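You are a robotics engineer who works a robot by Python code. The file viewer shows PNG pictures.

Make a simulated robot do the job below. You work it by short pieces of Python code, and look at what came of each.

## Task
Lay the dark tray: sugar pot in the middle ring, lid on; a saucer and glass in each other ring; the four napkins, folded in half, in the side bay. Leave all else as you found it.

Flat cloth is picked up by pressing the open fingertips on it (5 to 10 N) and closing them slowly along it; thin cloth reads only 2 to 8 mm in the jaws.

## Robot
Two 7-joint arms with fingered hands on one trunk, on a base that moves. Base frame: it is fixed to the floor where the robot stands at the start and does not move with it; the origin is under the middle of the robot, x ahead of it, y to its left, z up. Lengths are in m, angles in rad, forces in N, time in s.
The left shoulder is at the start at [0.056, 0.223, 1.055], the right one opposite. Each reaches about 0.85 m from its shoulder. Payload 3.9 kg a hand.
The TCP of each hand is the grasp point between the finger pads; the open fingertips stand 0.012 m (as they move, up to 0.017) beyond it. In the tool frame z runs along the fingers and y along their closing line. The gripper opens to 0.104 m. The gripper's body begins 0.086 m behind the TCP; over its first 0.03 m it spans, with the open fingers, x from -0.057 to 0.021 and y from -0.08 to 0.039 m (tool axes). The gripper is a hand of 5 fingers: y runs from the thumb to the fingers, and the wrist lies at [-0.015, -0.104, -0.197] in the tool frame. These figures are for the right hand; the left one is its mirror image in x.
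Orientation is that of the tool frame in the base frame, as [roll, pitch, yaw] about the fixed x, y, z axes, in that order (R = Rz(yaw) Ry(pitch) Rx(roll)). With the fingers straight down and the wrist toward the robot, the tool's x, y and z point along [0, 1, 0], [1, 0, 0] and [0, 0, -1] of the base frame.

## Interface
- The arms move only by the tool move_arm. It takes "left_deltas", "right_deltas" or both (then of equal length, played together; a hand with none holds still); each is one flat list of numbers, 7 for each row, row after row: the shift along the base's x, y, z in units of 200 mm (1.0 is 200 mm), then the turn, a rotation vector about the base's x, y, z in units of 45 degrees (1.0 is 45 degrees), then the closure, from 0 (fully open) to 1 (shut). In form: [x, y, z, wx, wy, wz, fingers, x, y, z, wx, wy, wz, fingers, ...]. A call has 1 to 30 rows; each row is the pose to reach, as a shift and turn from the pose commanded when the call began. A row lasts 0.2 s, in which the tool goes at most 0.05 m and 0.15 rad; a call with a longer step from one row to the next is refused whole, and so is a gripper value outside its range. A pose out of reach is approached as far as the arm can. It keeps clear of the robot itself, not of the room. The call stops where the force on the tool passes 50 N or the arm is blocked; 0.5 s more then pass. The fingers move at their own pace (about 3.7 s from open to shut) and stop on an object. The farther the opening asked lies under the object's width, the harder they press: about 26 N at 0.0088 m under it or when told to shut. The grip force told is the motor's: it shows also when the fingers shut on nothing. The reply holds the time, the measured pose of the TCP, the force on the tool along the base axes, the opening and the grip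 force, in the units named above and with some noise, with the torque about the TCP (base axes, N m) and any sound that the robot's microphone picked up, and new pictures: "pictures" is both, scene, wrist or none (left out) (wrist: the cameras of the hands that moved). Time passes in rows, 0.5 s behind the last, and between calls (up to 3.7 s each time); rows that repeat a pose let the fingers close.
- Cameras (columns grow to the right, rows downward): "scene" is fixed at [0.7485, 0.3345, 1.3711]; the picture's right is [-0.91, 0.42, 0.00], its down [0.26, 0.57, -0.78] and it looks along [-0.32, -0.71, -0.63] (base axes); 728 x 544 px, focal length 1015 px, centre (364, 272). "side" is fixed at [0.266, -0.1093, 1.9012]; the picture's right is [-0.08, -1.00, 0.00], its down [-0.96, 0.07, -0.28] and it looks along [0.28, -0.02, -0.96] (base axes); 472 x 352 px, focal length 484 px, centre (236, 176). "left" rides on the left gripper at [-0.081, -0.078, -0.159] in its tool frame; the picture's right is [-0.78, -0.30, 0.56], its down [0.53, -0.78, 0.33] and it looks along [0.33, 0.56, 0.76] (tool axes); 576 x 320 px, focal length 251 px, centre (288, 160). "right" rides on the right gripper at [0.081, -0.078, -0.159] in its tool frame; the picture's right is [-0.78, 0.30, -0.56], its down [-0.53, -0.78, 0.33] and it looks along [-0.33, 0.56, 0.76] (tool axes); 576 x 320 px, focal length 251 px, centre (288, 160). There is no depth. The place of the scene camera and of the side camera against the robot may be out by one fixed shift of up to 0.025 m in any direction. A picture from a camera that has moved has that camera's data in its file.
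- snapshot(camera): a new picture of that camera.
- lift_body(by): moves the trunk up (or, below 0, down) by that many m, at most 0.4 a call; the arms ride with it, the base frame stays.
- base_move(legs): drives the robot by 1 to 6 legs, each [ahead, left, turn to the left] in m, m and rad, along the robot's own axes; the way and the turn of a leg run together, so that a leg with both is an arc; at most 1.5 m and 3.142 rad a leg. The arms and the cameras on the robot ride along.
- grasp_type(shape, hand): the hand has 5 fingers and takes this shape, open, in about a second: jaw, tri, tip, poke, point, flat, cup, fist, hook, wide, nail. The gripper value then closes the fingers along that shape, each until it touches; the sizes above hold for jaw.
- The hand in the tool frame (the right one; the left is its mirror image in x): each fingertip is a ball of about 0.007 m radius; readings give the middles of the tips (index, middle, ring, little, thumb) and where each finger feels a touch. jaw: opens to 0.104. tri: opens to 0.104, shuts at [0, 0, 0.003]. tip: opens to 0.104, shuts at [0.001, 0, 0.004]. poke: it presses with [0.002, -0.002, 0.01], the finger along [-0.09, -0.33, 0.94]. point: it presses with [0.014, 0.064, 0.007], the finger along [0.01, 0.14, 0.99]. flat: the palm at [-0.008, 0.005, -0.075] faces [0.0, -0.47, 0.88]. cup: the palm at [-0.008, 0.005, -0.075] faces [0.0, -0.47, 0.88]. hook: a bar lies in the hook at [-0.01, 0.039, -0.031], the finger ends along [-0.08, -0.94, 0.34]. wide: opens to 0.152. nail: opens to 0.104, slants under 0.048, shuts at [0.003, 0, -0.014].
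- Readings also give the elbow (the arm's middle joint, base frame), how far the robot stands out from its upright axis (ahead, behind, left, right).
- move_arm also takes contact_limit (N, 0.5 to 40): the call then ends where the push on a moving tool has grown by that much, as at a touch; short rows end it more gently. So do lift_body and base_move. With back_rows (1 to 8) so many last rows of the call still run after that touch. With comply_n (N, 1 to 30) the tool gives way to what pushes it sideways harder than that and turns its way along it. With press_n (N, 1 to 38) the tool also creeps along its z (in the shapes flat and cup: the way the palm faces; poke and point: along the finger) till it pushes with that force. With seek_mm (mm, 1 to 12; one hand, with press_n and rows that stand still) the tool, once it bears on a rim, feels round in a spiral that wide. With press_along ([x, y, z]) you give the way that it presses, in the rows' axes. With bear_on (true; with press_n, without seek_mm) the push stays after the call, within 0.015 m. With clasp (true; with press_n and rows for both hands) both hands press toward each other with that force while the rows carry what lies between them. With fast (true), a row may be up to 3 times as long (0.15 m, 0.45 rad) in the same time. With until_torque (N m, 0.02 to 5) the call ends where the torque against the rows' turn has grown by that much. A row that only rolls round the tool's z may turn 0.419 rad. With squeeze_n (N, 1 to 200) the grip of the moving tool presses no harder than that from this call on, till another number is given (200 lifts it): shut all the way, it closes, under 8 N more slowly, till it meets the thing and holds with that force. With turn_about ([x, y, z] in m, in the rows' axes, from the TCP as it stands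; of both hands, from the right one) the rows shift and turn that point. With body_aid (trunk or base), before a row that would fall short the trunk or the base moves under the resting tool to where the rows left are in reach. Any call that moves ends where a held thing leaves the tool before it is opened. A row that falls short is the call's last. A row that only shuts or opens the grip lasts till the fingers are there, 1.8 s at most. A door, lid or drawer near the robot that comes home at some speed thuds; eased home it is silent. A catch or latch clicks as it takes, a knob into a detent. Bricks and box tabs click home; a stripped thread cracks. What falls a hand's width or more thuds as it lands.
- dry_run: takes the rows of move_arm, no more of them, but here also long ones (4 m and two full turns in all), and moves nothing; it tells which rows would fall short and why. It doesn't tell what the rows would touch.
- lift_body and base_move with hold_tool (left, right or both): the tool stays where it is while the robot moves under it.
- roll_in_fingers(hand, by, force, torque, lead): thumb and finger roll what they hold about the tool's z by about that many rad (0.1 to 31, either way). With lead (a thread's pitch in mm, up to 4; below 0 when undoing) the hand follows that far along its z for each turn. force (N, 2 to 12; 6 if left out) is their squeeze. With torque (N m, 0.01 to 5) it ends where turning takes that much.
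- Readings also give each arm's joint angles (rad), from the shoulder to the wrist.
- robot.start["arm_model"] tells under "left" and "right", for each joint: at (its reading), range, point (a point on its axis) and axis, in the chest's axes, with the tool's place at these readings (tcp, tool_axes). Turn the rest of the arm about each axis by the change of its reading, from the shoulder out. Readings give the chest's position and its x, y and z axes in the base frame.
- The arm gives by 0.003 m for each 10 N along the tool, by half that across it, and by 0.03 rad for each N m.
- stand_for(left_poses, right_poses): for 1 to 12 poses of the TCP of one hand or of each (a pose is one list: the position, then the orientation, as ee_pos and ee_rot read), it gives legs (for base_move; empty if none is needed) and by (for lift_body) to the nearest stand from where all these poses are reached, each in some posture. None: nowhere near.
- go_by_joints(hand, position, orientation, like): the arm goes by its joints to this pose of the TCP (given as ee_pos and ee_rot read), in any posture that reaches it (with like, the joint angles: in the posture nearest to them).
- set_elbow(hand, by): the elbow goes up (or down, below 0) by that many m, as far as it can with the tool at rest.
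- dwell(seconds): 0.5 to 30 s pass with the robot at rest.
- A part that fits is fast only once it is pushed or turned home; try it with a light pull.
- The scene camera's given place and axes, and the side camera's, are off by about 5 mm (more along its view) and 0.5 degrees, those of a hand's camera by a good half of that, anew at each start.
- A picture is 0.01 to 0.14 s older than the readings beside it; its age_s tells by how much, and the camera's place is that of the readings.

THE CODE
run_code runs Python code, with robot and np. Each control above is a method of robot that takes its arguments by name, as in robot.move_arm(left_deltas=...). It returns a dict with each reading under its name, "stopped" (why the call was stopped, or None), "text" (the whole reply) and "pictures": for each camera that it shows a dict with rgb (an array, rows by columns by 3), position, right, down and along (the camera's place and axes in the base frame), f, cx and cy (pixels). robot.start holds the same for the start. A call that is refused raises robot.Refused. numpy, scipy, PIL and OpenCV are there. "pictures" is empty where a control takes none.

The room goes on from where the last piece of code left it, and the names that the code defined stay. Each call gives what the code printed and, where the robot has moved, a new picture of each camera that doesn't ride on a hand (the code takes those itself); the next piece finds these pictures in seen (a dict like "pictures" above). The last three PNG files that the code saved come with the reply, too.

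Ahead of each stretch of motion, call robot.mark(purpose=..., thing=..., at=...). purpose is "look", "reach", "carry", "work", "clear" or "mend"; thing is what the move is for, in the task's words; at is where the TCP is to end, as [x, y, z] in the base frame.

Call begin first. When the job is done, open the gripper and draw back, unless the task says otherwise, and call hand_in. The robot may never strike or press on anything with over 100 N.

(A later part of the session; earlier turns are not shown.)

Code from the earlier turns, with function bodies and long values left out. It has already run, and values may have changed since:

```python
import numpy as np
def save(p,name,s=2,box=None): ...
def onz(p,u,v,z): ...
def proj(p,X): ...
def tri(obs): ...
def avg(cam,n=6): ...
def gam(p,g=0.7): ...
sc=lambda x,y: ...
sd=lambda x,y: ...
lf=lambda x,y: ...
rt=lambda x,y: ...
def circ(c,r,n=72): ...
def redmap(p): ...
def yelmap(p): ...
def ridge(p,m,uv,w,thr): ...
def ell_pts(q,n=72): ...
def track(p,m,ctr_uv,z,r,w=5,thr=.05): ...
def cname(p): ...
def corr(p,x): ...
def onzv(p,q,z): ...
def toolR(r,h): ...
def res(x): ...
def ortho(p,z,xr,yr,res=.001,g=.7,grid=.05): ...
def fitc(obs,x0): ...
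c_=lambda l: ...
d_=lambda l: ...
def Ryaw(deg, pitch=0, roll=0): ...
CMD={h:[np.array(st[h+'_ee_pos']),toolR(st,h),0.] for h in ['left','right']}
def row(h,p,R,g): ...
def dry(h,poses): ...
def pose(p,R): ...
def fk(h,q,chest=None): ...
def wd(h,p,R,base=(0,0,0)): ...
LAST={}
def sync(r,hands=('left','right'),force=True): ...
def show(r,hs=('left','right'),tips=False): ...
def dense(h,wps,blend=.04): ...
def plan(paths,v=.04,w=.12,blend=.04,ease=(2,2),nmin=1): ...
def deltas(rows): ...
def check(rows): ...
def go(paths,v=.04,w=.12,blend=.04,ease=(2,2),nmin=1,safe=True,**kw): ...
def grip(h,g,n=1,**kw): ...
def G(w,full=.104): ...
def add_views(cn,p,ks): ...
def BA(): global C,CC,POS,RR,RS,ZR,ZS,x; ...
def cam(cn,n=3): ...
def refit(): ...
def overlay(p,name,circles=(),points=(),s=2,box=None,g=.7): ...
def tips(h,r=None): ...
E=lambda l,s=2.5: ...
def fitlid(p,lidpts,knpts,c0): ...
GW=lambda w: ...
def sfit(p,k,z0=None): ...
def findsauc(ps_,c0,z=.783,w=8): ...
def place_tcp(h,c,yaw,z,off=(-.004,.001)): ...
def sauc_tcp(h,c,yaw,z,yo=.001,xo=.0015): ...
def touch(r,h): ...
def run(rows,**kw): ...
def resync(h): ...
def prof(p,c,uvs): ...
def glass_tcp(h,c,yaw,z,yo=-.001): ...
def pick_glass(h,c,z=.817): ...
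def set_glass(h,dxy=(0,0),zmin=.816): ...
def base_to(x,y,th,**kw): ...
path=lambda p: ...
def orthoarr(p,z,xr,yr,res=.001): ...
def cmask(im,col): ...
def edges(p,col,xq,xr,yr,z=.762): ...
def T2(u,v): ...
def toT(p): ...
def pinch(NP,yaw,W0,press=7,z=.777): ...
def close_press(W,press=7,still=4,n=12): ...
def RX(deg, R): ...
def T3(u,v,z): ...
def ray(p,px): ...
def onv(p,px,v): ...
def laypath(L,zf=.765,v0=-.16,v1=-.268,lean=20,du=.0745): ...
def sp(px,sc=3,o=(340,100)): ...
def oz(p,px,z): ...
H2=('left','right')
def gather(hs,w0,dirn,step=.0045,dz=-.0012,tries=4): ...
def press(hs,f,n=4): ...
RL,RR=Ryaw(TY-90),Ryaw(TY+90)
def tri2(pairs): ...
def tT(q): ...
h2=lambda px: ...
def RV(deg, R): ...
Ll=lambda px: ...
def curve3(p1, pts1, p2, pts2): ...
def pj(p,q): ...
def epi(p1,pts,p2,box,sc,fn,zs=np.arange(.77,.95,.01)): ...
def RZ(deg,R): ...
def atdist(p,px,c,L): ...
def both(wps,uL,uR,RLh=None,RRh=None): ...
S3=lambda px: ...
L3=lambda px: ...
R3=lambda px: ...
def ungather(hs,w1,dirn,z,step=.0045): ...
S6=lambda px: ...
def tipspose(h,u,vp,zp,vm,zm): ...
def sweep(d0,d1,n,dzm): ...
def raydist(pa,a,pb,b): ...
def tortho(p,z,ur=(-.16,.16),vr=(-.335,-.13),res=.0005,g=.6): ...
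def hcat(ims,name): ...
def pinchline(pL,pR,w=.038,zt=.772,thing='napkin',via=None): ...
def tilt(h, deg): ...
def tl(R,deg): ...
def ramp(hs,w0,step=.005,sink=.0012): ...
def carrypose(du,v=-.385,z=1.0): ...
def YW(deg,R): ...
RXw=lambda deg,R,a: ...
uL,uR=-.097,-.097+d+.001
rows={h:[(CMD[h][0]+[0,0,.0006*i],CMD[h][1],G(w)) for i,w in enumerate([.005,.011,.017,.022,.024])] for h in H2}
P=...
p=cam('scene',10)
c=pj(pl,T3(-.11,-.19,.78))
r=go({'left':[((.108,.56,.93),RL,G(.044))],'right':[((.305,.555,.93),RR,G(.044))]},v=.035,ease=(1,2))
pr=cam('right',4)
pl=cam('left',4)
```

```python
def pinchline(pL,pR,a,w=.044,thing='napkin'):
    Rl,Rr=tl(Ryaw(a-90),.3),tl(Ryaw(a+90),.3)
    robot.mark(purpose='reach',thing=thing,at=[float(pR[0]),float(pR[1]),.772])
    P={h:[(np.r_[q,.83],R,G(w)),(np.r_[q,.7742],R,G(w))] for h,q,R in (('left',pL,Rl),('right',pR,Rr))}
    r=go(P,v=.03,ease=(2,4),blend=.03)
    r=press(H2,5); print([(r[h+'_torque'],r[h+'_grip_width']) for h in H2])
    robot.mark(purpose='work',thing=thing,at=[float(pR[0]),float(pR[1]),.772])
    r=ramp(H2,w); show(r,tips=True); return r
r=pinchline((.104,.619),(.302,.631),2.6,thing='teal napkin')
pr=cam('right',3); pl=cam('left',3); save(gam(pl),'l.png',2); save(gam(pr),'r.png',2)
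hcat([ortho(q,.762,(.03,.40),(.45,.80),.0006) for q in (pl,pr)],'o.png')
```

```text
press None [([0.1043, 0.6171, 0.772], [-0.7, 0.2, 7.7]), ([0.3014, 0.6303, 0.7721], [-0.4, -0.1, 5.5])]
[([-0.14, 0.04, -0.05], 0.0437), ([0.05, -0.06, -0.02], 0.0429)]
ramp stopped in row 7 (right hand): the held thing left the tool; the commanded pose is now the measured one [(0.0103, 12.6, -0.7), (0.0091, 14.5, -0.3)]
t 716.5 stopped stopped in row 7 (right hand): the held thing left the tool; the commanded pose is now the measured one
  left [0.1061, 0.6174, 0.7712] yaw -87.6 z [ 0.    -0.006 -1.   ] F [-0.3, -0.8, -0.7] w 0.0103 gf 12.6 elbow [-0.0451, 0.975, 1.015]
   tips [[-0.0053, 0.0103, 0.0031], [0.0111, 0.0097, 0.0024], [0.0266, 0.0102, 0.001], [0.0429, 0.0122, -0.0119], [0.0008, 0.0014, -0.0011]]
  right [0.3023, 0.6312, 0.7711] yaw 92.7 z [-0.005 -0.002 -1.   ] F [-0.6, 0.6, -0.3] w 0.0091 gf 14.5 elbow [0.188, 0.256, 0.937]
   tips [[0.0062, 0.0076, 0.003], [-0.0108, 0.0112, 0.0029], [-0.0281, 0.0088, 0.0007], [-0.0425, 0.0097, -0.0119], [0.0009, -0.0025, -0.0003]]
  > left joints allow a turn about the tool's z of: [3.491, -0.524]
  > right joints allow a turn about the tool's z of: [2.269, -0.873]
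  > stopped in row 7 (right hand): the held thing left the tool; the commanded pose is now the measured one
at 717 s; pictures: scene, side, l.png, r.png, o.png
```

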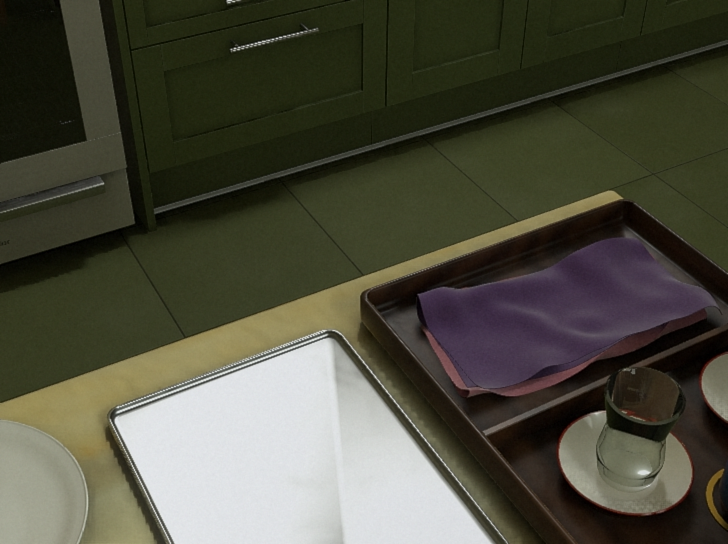

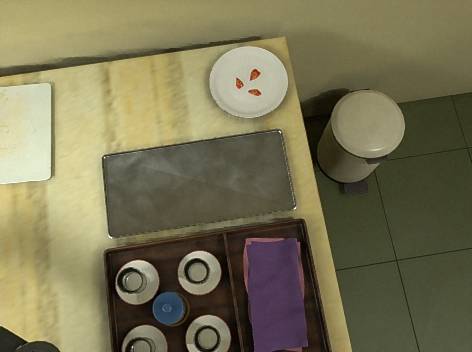

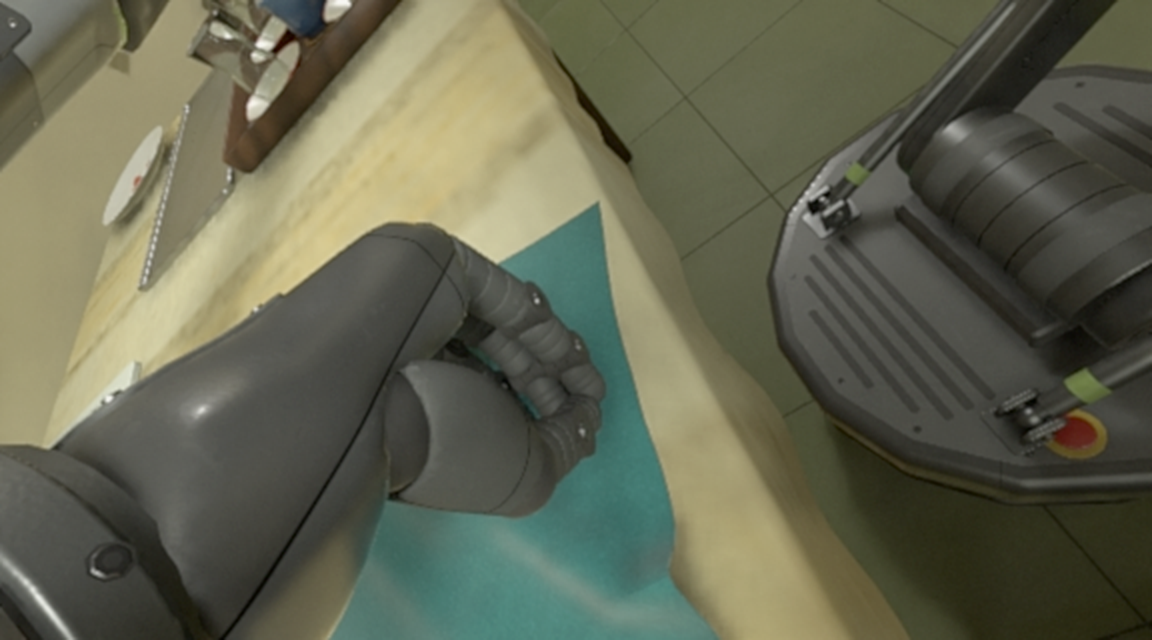

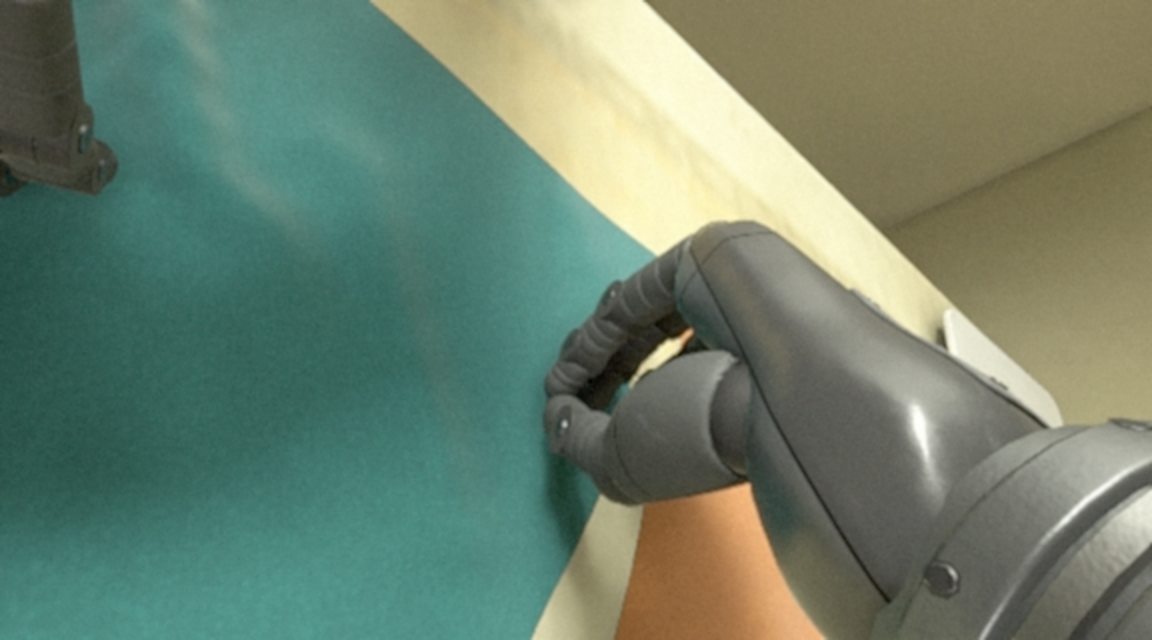

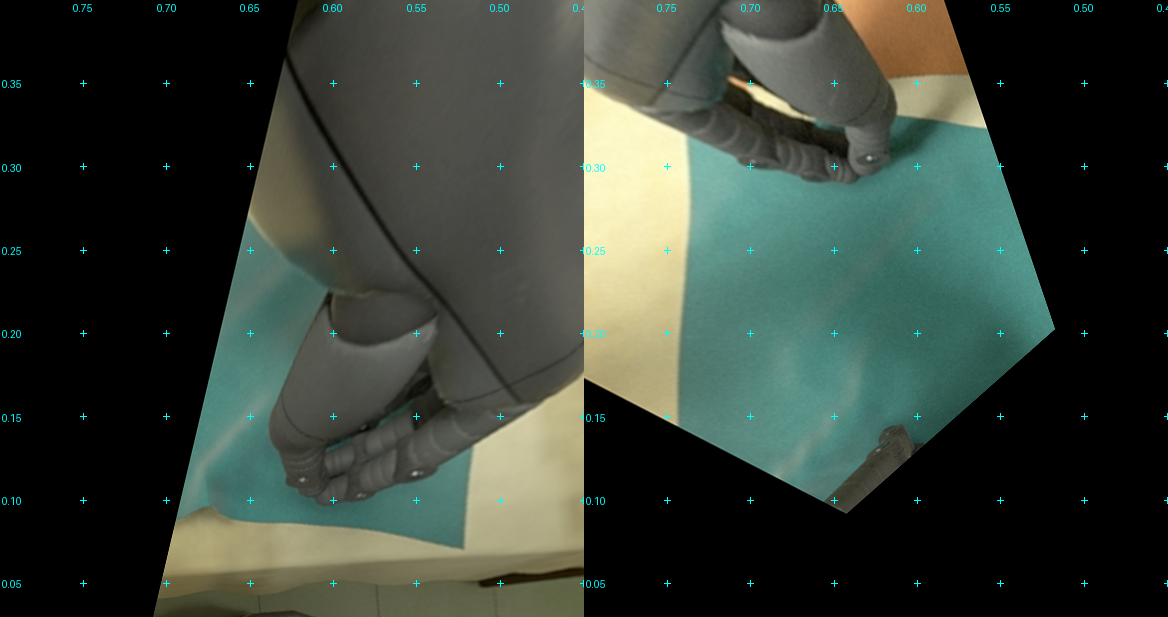

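```python
ps=cam('side'); pc=cam('scene')
save(gam(ps,.7),'a.png',2); save(gam(pc,.7),'b.png',1.5)
```

```text
at 717 s; pictures: a.png, b.png
```

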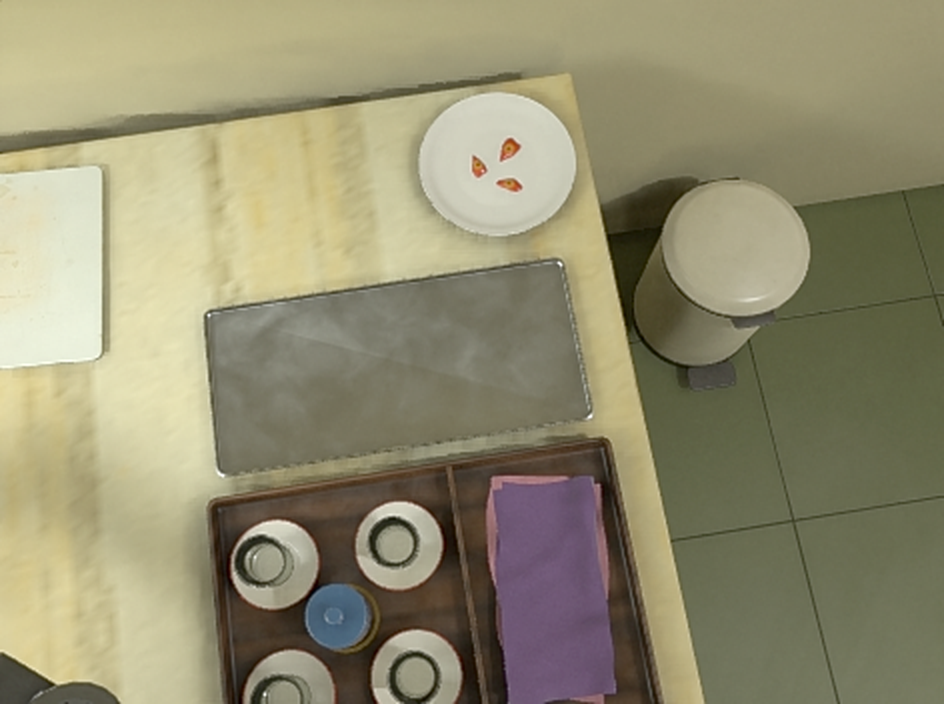

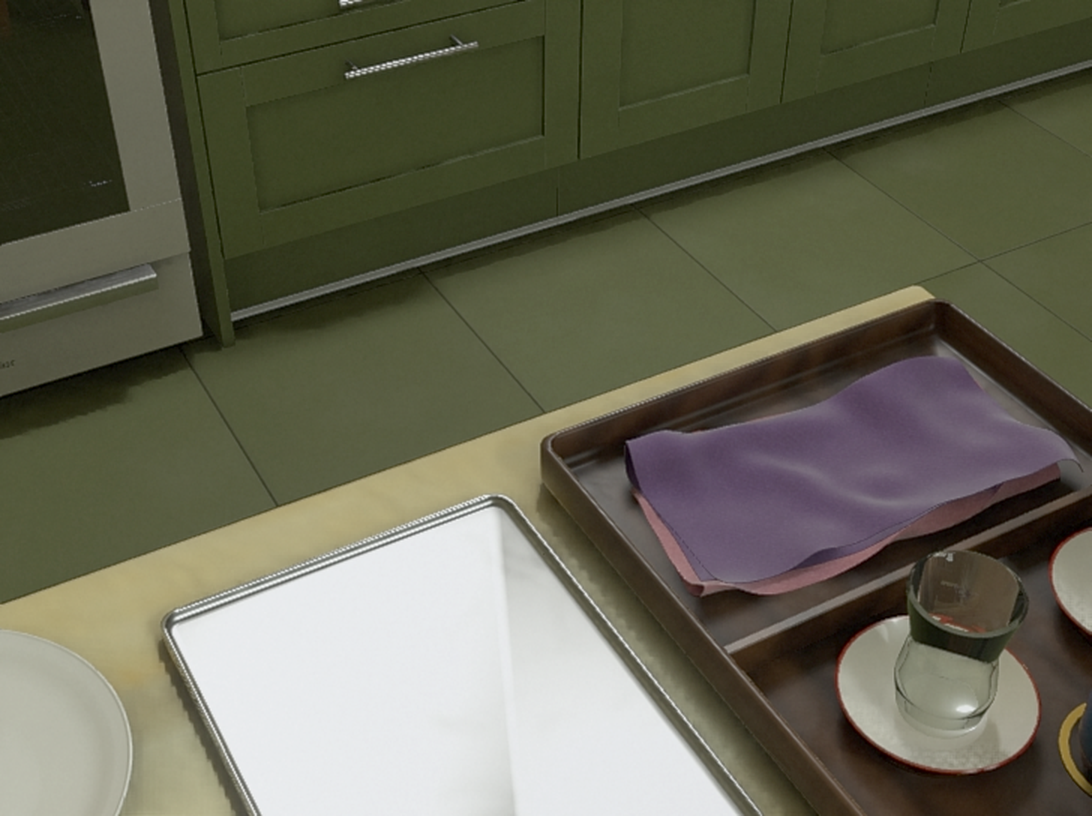

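```python
pl=cam('left'); pr=cam('right')
save(gam(pl,.7),'a.png',2); save(gam(pr,.7),'b.png',2)
show(LAST['r'],tips=True)
print(LAST['r']['text'])
```

```text
t 716.5 stopped stopped in row 7 (right hand): the held thing left the tool; the commanded pose is now the measured one
  left [0.1061, 0.6174, 0.7712] yaw -87.6 z [ 0.    -0.006 -1.   ] F [-0.3, -0.8, -0.7] w 0.0103 gf 12.6 elbow [-0.0451, 0.975, 1.015]
   tips [[-0.0053, 0.0103, 0.0031], [0.0111, 0.0097, 0.0024], [0.0266, 0.0102, 0.001], [0.0429, 0.0122, -0.0119], [0.0008, 0.0014, -0.0011]]
  right [0.3023, 0.6312, 0.7711] yaw 92.7 z [-0.005 -0.002 -1.   ] F [-0.6, 0.6, -0.3] w 0.0091 gf 14.5 elbow [0.188, 0.256, 0.937]
   tips [[0.0062, 0.0076, 0.003], [-0.0108, 0.0112, 0.0029], [-0.0281, 0.0088, 0.0007], [-0.0425, 0.0097, -0.0119], [0.0009, -0.0025, -0.0003]]
  > left joints allow a turn about the tool's z of: [3.491, -0.524]
  > right joints allow a turn about the tool's z of: [2.269, -0.873]
  > stopped in row 7 (right hand): the held thing left the tool; the commanded pose is now the measured one
t: 716.5
left_ee_pos: [0.1061, 0.6174, 0.7712]
left_ee_rot: [3.136, 0.0, 0.042]
left_ft_force: [-0.3, -0.8, -0.7]
left_torque: [0.05, -0.02, 0.0]
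left_grip_width: 0.0103
left_gripper_force: 12.6
left_shape: jaw
left_fingertips: [[-0.0053, 0.0103, 0.0031], [0.0111, 0.0097, 0.0024], [0.0266, 0.0102, 0.001], [0.0429, 0.0122, -0.0119], [0.0008, 0.0014, -0.0011]]
left_joint angles: [1.438, 1.201, -1.583, 2.334, 1.646, -0.871, -0.606]
left_elbow: [-0.0451, 0.975, 1.015]
right_ee_pos: [0.3023, 0.6312, 0.7711]
right_ee_rot: [-3.14, -0.005, -3.094]
right_ft_force: [-0.6, 0.6, -0.3]
right_torque: [0.0, -0.07, -0.03]
right_grip_width: 0.0091
right_gripper_force: 14.5
right_shape: jaw
right_fingertips: [[0.0062, 0.0076, 0.003], [-0.0108, 0.0112, 0.0029], [-0.0281, 0.0088, 0.0007], [-0.0425, 0.0097, -0.0119], [0.0009, -0.0025, -0.0003]]
right_joint angles: [1.347, 0.03, -1.246, 1.22, 1.393, -1.129, -0.492]
right_elbow: [0.188, 0.256, 0.937]
left joints allow a turn about the tool's z of: [3.491, -0.524]
right joints allow a turn about the tool's z of: [2.269, -0.873]
trunk travel left (down, up): [-0.179, 0.212]
robot x, y, heading: [-0.1898, 0.4452, 0.081]
stands out: [0.57, 0.42, 0.59, 0.28]
chest position: [-0.1718, 0.4441, 1.0608]
chest axes: [[0.9836, 0.0773, -0.1629], [-0.0786, 0.9969, -0.0019], [0.1622, 0.0146, 0.9866]]
stopped in row 7 (right hand): the held thing left the tool; the commanded pose is now the measured one
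at 717 s; pictures: a.png, b.png
```

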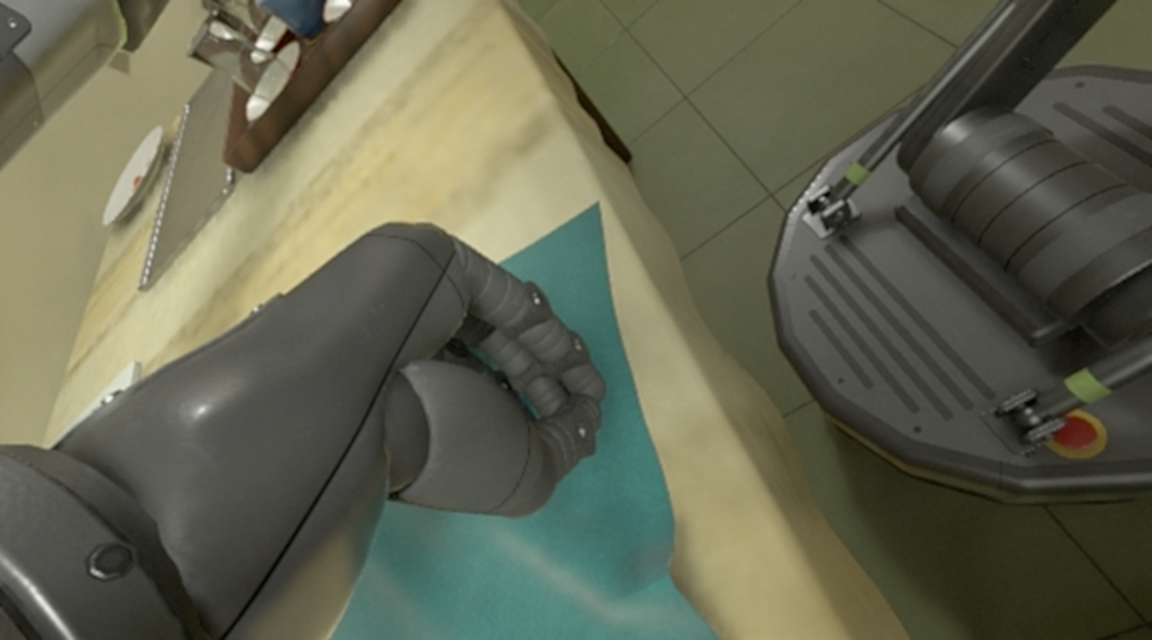

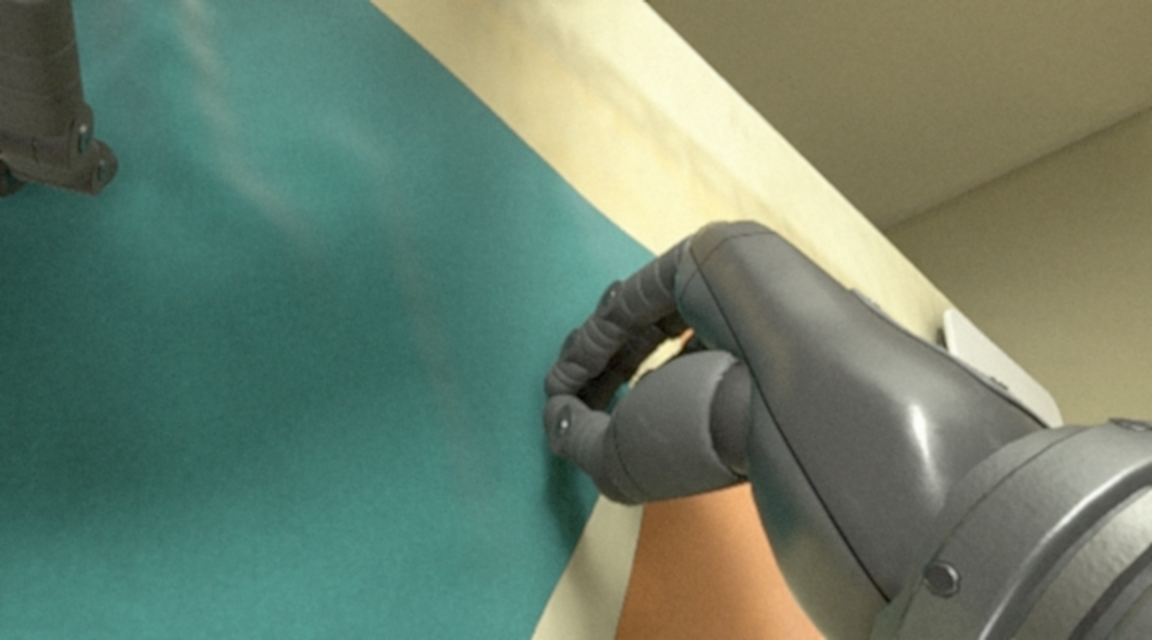

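```python
for h in H2: resync(h)
robot.mark(purpose='mend',thing='teal napkin',at=[.302,.625,.84])
Rl,Rr=Ryaw(2.6-90),Ryaw(2.6+90)
P={'left':[(CMD['left'][0]+[0,0,.012],Rl,.93),(np.array([.102,.635,.84]),Rl,G(.048))],
   'right':[(CMD['right'][0]+[0,0,.012],Rr,.93),(np.array([.302,.622,.84]),Rr,G(.048))]}
r=go(P,v=.02,blend=.01); show(r,tips=True)
print(r['left_torque'],r['right_torque'])
pl=cam('left'); pr=cam('right')
save(gam(pl,.7),'a.png',2); save(gam(pr,.7),'b.png',2)
hcat([ortho(pl,.762,(.03,.38),(.47,.80),.0006),ortho(pr,.762,(.03,.38),(.47,.80),.0006)],'c.png')
```

```text
t 719.0 stopped None
  left [0.1018, 0.6355, 0.8399] yaw -87.5 z [ 0.005  0.002 -1.   ] F [0.0, -0.6, -0.6] w 0.0467 gf 0.2 elbow [-0.067, 0.984, 1.039]
   tips [[-0.0061, 0.0311, 0.0042], [0.011, 0.0309, 0.0038], [0.0269, 0.031, -0.0002], [0.0438, 0.0327, -0.0127], [-0.0003, -0.0313, 0.0038]]
  right [0.3019, 0.6222, 0.8397] yaw 92.7 z [-0.004 -0.002 -1.   ] F [-0.5, 0.4, -0.4] w 0.0475 gf 0.0 elbow [0.199, 0.249, 0.968]
   tips [[0.0062, 0.0312, 0.0048], [-0.0117, 0.0304, 0.0037], [-0.0281, 0.0319, 0.0003], [-0.0431, 0.0333, -0.012], [0.0003, -0.0322, 0.003]]
  > left joints allow a turn about the tool's z of: [3.316, -0.349]
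  > right joints allow a turn about the tool's z of: [2.443, -0.873]
[0.05, -0.01, -0.01] [-0.05, -0.08, -0.04]
at 719 s; pictures: scene, side, a.png, b.png, c.png
```

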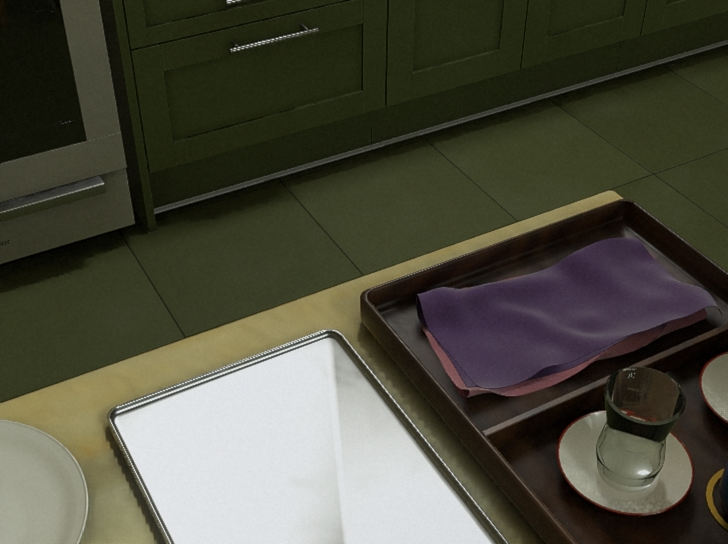

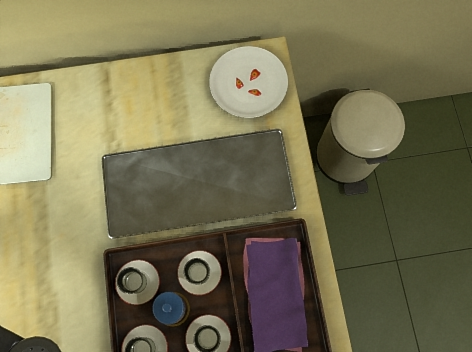

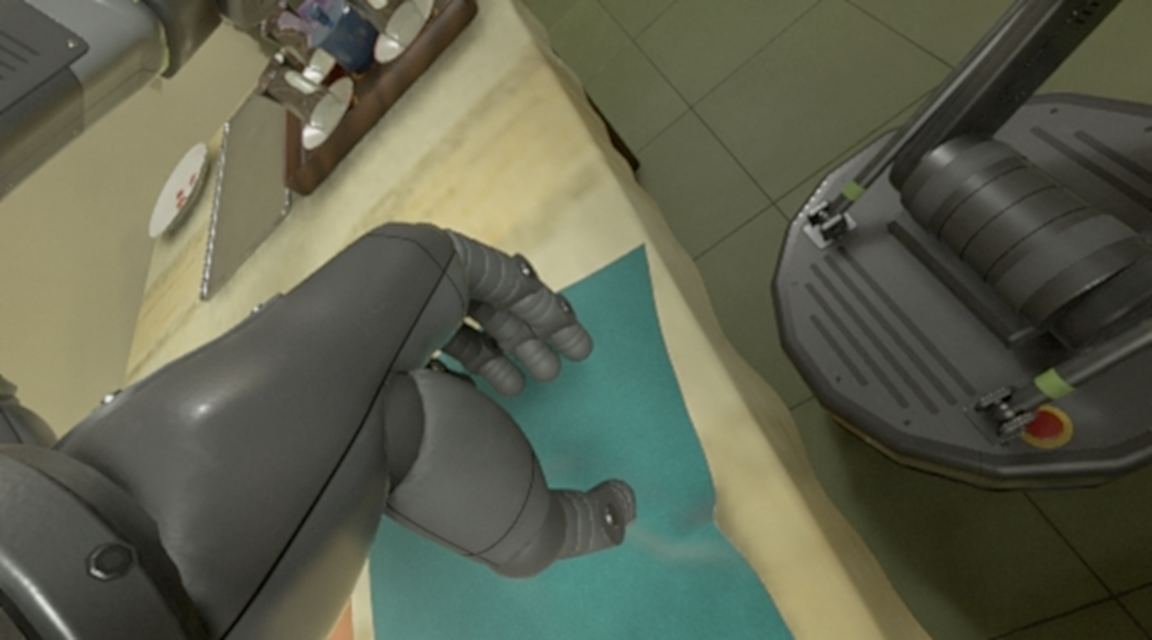

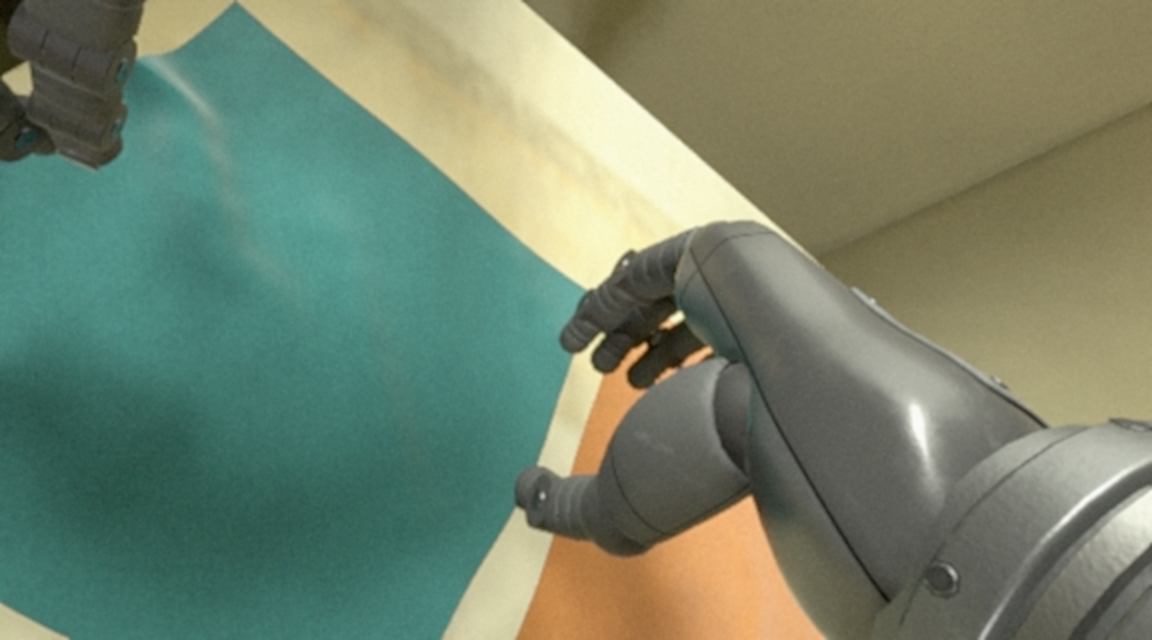

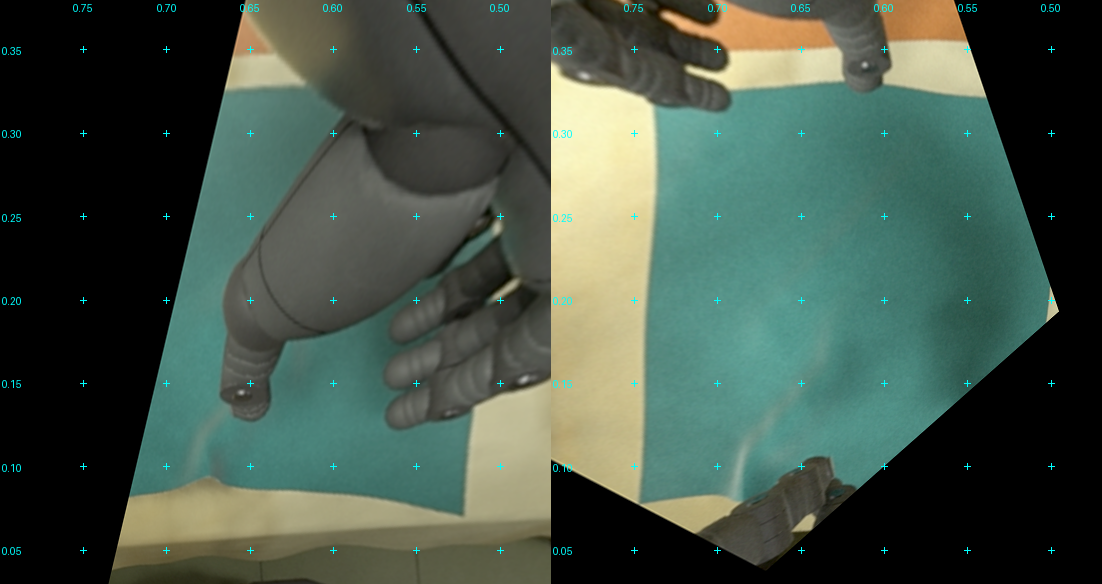

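```python
tq0={h:np.array(LAST['r'][h+'_torque']) for h in H2}; f0={h:np.array(LAST['r'][h+'_ft_force']) for h in H2}
w=.05
Rl,Rr=tl(Ryaw(0-90),-.4),tl(Ryaw(0+90),-.4)
print(Rl[:,2],Rr[:,2])
pL,pR=np.array([.112,.637]),np.array([.300,.616])
robot.mark(purpose='reach',thing='teal napkin',at=[.3,.616,.772])
P={h:[(np.r_[q,.80],R,G(w)),(np.r_[q,.7745],R,G(w))] for h,q,R in (('left',pL,Rl),('right',pR,Rr))}
r=go(P,v=.025,ease=(2,4),blend=.02); print([(r[h+'_torque'],r[h+'_ft_force']) for h in H2])
r=press(H2,5); print([(r[h+'_torque'],r[h+'_grip_width']) for h in H2]); show(r,tips=True)
print([l for l in r['text'].split('\n') if 'touch' in l or 'mean' in l])
pl=cam('left'); pr=cam('right')
save(gam(pl,.7),'a.png',2); save(gam(pr,.7),'b.png',2)
```

```text
[ 1.55015118e-18 -6.98126030e-03 -9.99975631e-01] [ 1.55015118e-18  6.98126030e-03 -9.99975631e-01]
[([0.02, -0.02, 0.0], [-0.2, -0.4, -0.6]), ([0.01, -0.09, -0.05], [-0.7, 0.2, -0.8])]
press None [([0.1119, 0.6366, 0.7718], [-0.3, 0.4, 5.0]), ([0.3, 0.6166, 0.7718], [-0.9, -0.4, 6.0])]
[([-0.02, 0.02, -0.04], 0.0498), ([-0.17, -0.09, -0.05], 0.0502)]
t 721.8 stopped None
  left [0.1119, 0.6366, 0.7718] yaw -90.0 z [ 0.002 -0.007 -1.   ] F [-0.3, 0.4, 5.0] w 0.0498 gf 0.0 elbow [-0.055, 0.979, 1.018]
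   tips [[-0.0061, 0.0311, 0.0038], [0.0111, 0.0318, 0.0042], [0.027, 0.032, -0.0005], [0.0424, 0.0342, -0.0125], [0.0003, -0.0327, 0.0035]]
  right [0.3, 0.6166, 0.7718] yaw 90.2 z [ 0.002  0.004 -1.   ] F [-0.9, -0.4, 6.0] w 0.0502 gf 0.0 elbow [0.188, 0.237, 0.934]
   tips [[0.0059, 0.0322, 0.0042], [-0.0102, 0.0318, 0.0044], [-0.0281, 0.0319, 0.0003], [-0.0431, 0.0333, -0.012], [-0.0001, -0.0328, 0.0034]]
  > left_mean force: [0.22, -0.2, 3.39]
  > right_mean force: [-0.3, -0.09, 4.0]
  > left joints allow a turn about the tool's z of: [3.316, -0.524]
  > right joints allow a turn about the tool's z of: [2.443, -1.047]
['left_mean force: [0.22, -0.2, 3.39]', 'right_mean force: [-0.3, -0.09, 4.0]']
at 722 s; pictures: scene, side, a.png, b.png
```

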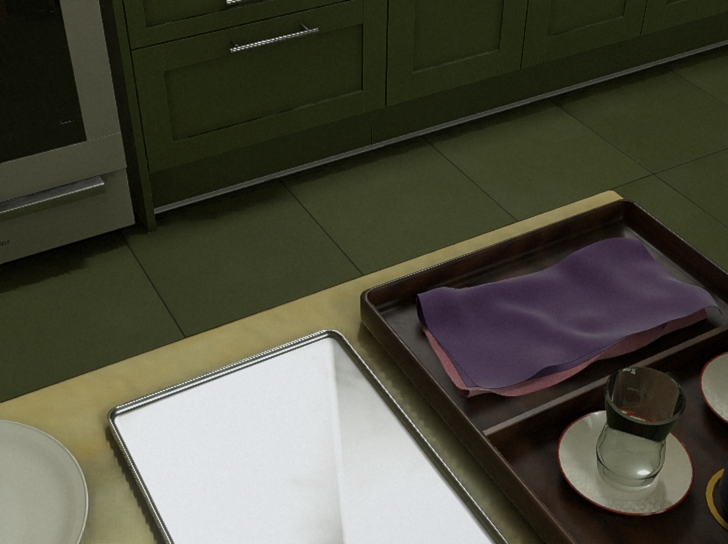

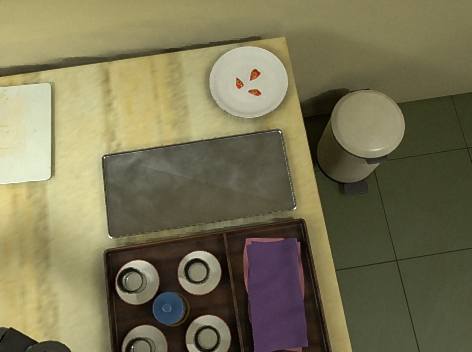

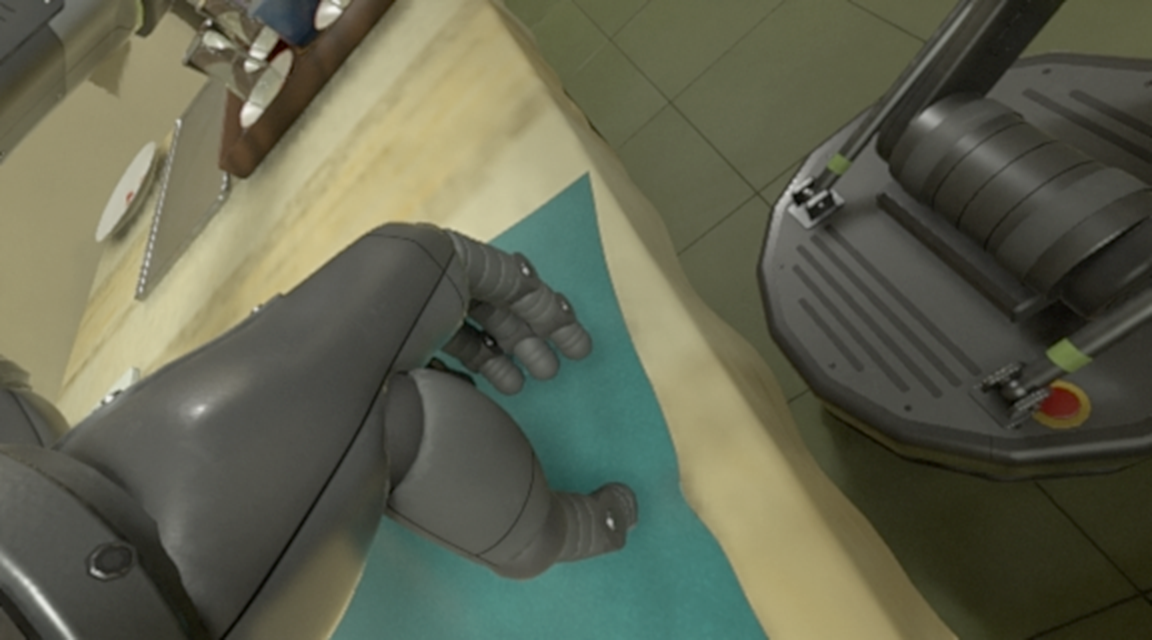

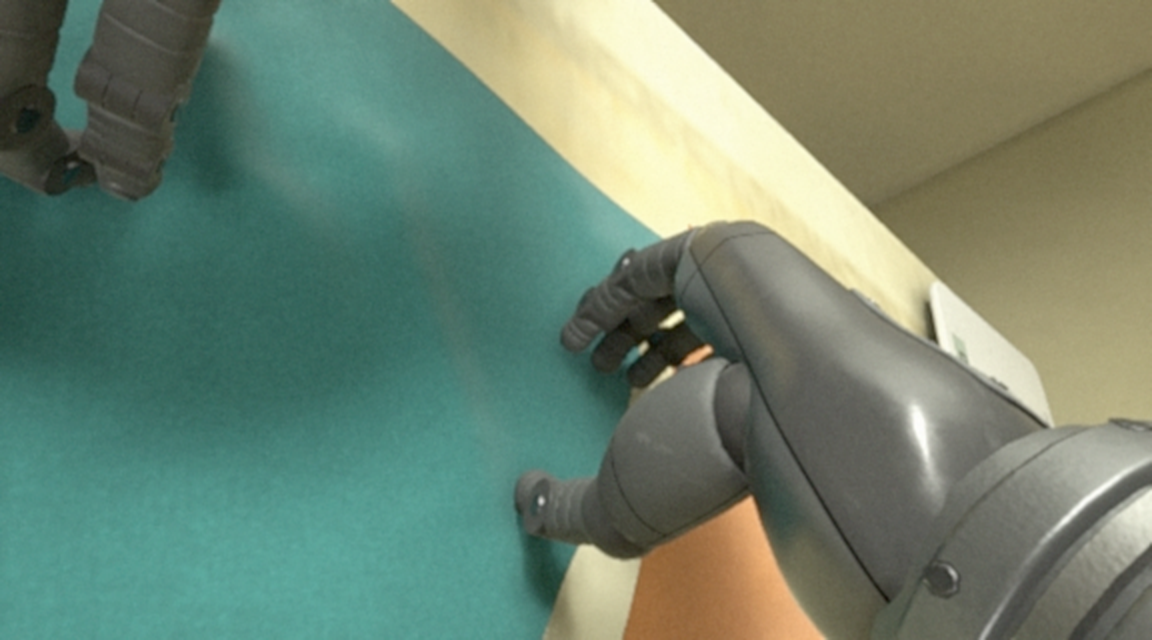

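```python
robot.mark(purpose='work',thing='teal napkin',at=[.3,.594,.772])
tgt={'left':tl(Ryaw(-90),-.6),'right':tl(Ryaw(90),.05)}
r=run({h:[(CMD[h][0],tgt[h],CMD[h][2])]*3 for h in H2},press_n=5)
print([(r[h+'_torque'],r[h+'_ft_force'],r[h+'_ee_pos']) for h in H2]); show(r,tips=True)
```

```text
[([0.08, 0.02, -0.05], [-0.3, 0.1, 4.7], [0.1121, 0.6372, 0.7723]), ([-0.13, -0.08, -0.01], [-0.3, 0.4, 4.4], [0.2998, 0.6167, 0.7722])]
t 722.9 stopped None
  left [0.1121, 0.6372, 0.7723] yaw -90.1 z [ 0.003 -0.007 -1.   ] F [-0.3, 0.1, 4.7] w 0.0494 gf 0.0 elbow [-0.056, 0.979, 1.018]
   tips [[-0.0059, 0.032, 0.0041], [0.0116, 0.0334, 0.004], [0.027, 0.032, -0.0005], [0.0424, 0.0342, -0.0125], [0.0003, -0.0327, 0.0035]]
  right [0.2998, 0.6167, 0.7722] yaw 90.0 z [ 0.003 -0.002 -1.   ] F [-0.3, 0.4, 4.4] w 0.0502 gf 0.0 elbow [0.188, 0.237, 0.935]
   tips [[0.0059, 0.0322, 0.0042], [-0.0102, 0.0318, 0.0044], [-0.0281, 0.0319, 0.0003], [-0.0431, 0.0333, -0.012], [-0.0001, -0.0328, 0.0034]]
  > left_mean force: [0.32, 0.4, 6.05]
  > left_touch: [-, -, -, -, [-0.0043, -0.0371, 0.0119]]
  > right_mean force: [-0.35, 0.42, 4.78]
  > left joints allow a turn about the tool's z of: [3.316, -0.524]
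  > right joints allow a turn about the tool's z of: [2.443, -1.047]
at 723 s; pictures: scene, side
```

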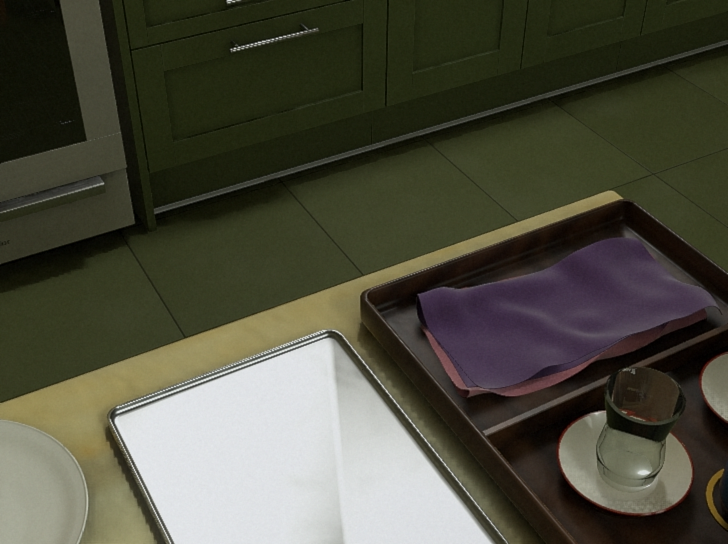

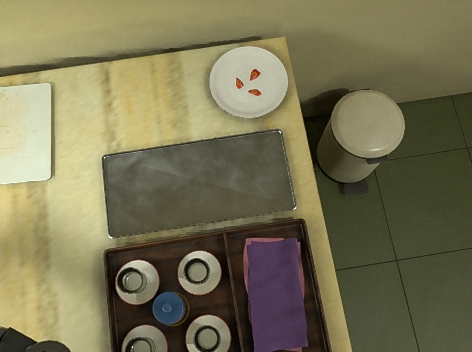

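```python
tgt={'left':tl(Ryaw(-90),-.6),'right':tl(Ryaw(90),.7)}
r=run({h:[(CMD[h][0],tgt[h],CMD[h][2])]*3 for h in H2},press_n=5.5)
print([(r[h+'_torque'],r[h+'_ft_force'],r[h+'_ee_pos']) for h in H2]); show(r,tips=True)
```

```text
[([-0.03, -0.04, 0.0], [0.4, -1.4, 3.0], [0.1122, 0.6366, 0.7716]), ([0.14, -0.11, 0.0], [-0.6, 0.9, 5.8], [0.2998, 0.6172, 0.7718])]
t 724.0 stopped None
  left [0.1122, 0.6366, 0.7716] yaw -90.0 z [ 0.005 -0.009 -1.   ] F [0.4, -1.4, 3.0] w 0.0517 gf 0.1 elbow [-0.056, 0.979, 1.018]
   tips [[-0.0063, 0.0333, 0.0044], [0.0108, 0.0318, 0.0038], [0.027, 0.032, -0.0005], [0.0424, 0.0342, -0.0125], [-0.001, -0.034, 0.0016]]
  right [0.2998, 0.6172, 0.7718] yaw 90.0 z [ 0.003 -0.004 -1.   ] F [-0.6, 0.9, 5.8] w 0.0502 gf 0.1 elbow [0.188, 0.238, 0.935]
   tips [[0.0059, 0.0322, 0.0042], [-0.0102, 0.0318, 0.0044], [-0.0281, 0.0319, 0.0003], [-0.0431, 0.0333, -0.012], [-0.0001, -0.0328, 0.0034]]
  > left_mean force: [0.49, -1.26, 3.84]
  > right_mean force: [-0.23, 0.96, 4.96]
  > left joints allow a turn about the tool's z of: [3.316, -0.524]
  > right joints allow a turn about the tool's z of: [2.443, -1.047]
at 724 s; pictures: scene, side
```

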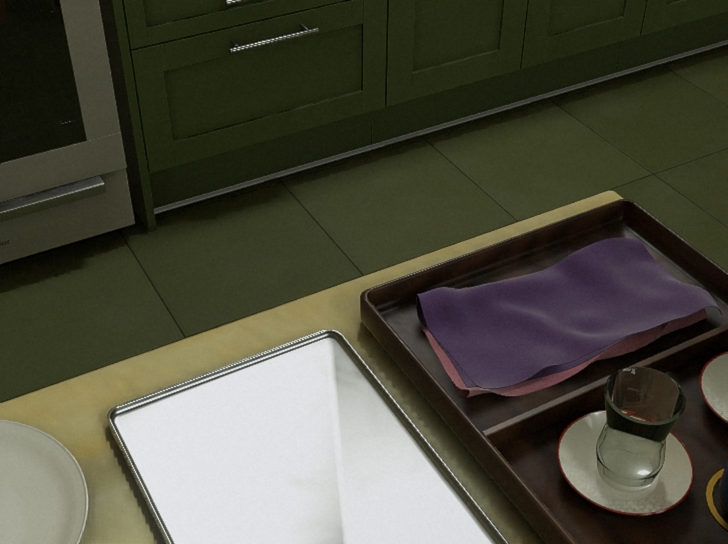

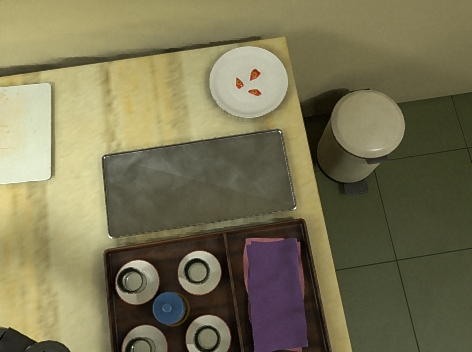

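```python
def gather2(hs,w0,dirn,Rt=None,step=.0045,sink=.001,dz=-.0008,tries=4):
    p0={h:CMD[h][0].copy() for h in hs}; w={h:w0 for h in hs}
    for t in range(tries):
        n=max(1,int(np.ceil(max(w.values())/step))); rows={}
        for h in hs:
            ws=list(np.linspace(w[h],0,n+1)[1:])+[0]*2
            R=CMD[h][1] if Rt is None else Rt[h]
            rows[h]=[(np.r_[p0[h][:2]+np.array(dirn[:2])*((w0-max(x,.005))/2+.00015*max(0,i-n+2)),CMD[h][0][2]+(-sink*min(1,(i+1)/4) if t==0 else dz)],R,G(x)) for i,x in enumerate(ws)]
        r=run(rows); print('gather',r['stopped'],[(r[h+'_grip_width'],r[h+'_gripper_force'],r[h+'_ft_force'][2],r[h+'_torque'][0]) for h in hs])
        if not r['stopped']: break
        w={h:max(r[h+'_grip_width']-.002,0) for h in hs}
        for h in hs: CMD[h][0]=np.array(r[h+'_ee_pos'])
    return r
r=gather2(H2,.05,[0,-1],Rt={'left':tl(Ryaw(-90),-.7),'right':tl(Ryaw(90),.5)})
show(r,tips=True)
pl=cam('left'); pr=cam('right')
save(gam(pl,.7),'a.png',2); save(gam(pr,.7),'b.png',2)
```

```text
gather stopped in row 11 (left hand): the held thing left the tool; the commanded pose is now the measured one [(0.0046, 21.2, 0.2, 0.02), (0.0091, 25.6, 1.0, 0.04)]
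gather None [(0.0, 25.2, 3.3, 0.0), (0.0038, 26.2, 3.7, 0.05)]
t 728.6 stopped None
  left [0.1126, 0.6137, 0.772] yaw -89.9 z [ 0.003 -0.011 -1.   ] F [1.2, -0.5, 3.3] w 0.0 gf 25.2 elbow [-0.036, 0.971, 1.012]
   tips [[-0.0062, 0.0033, 0.0035], [0.01, 0.0004, 0.0042], [0.0275, 0.0, -0.0004], [0.0417, 0.0021, -0.0121], [-0.0002, -0.0013, 0.003]]
  right [0.2988, 0.5949, 0.773] yaw 90.0 z [-0.     0.002 -1.   ] F [-2.3, 1.0, 3.7] w 0.0038 gf 26.2 elbow [0.187, 0.216, 0.931]
   tips [[0.006, 0.0132, 0.0045], [-0.0119, 0.0087, 0.003], [-0.0277, 0.005, -0.0002], [-0.0428, 0.007, -0.0116], [0.0008, 0.0025, -0.0017]]
  > left joints allow a turn about the tool's z of: [3.316, -0.524]
  > right joints allow a turn about the tool's z of: [2.618, -1.222]
at 729 s; pictures: scene, side, a.png, b.png
```

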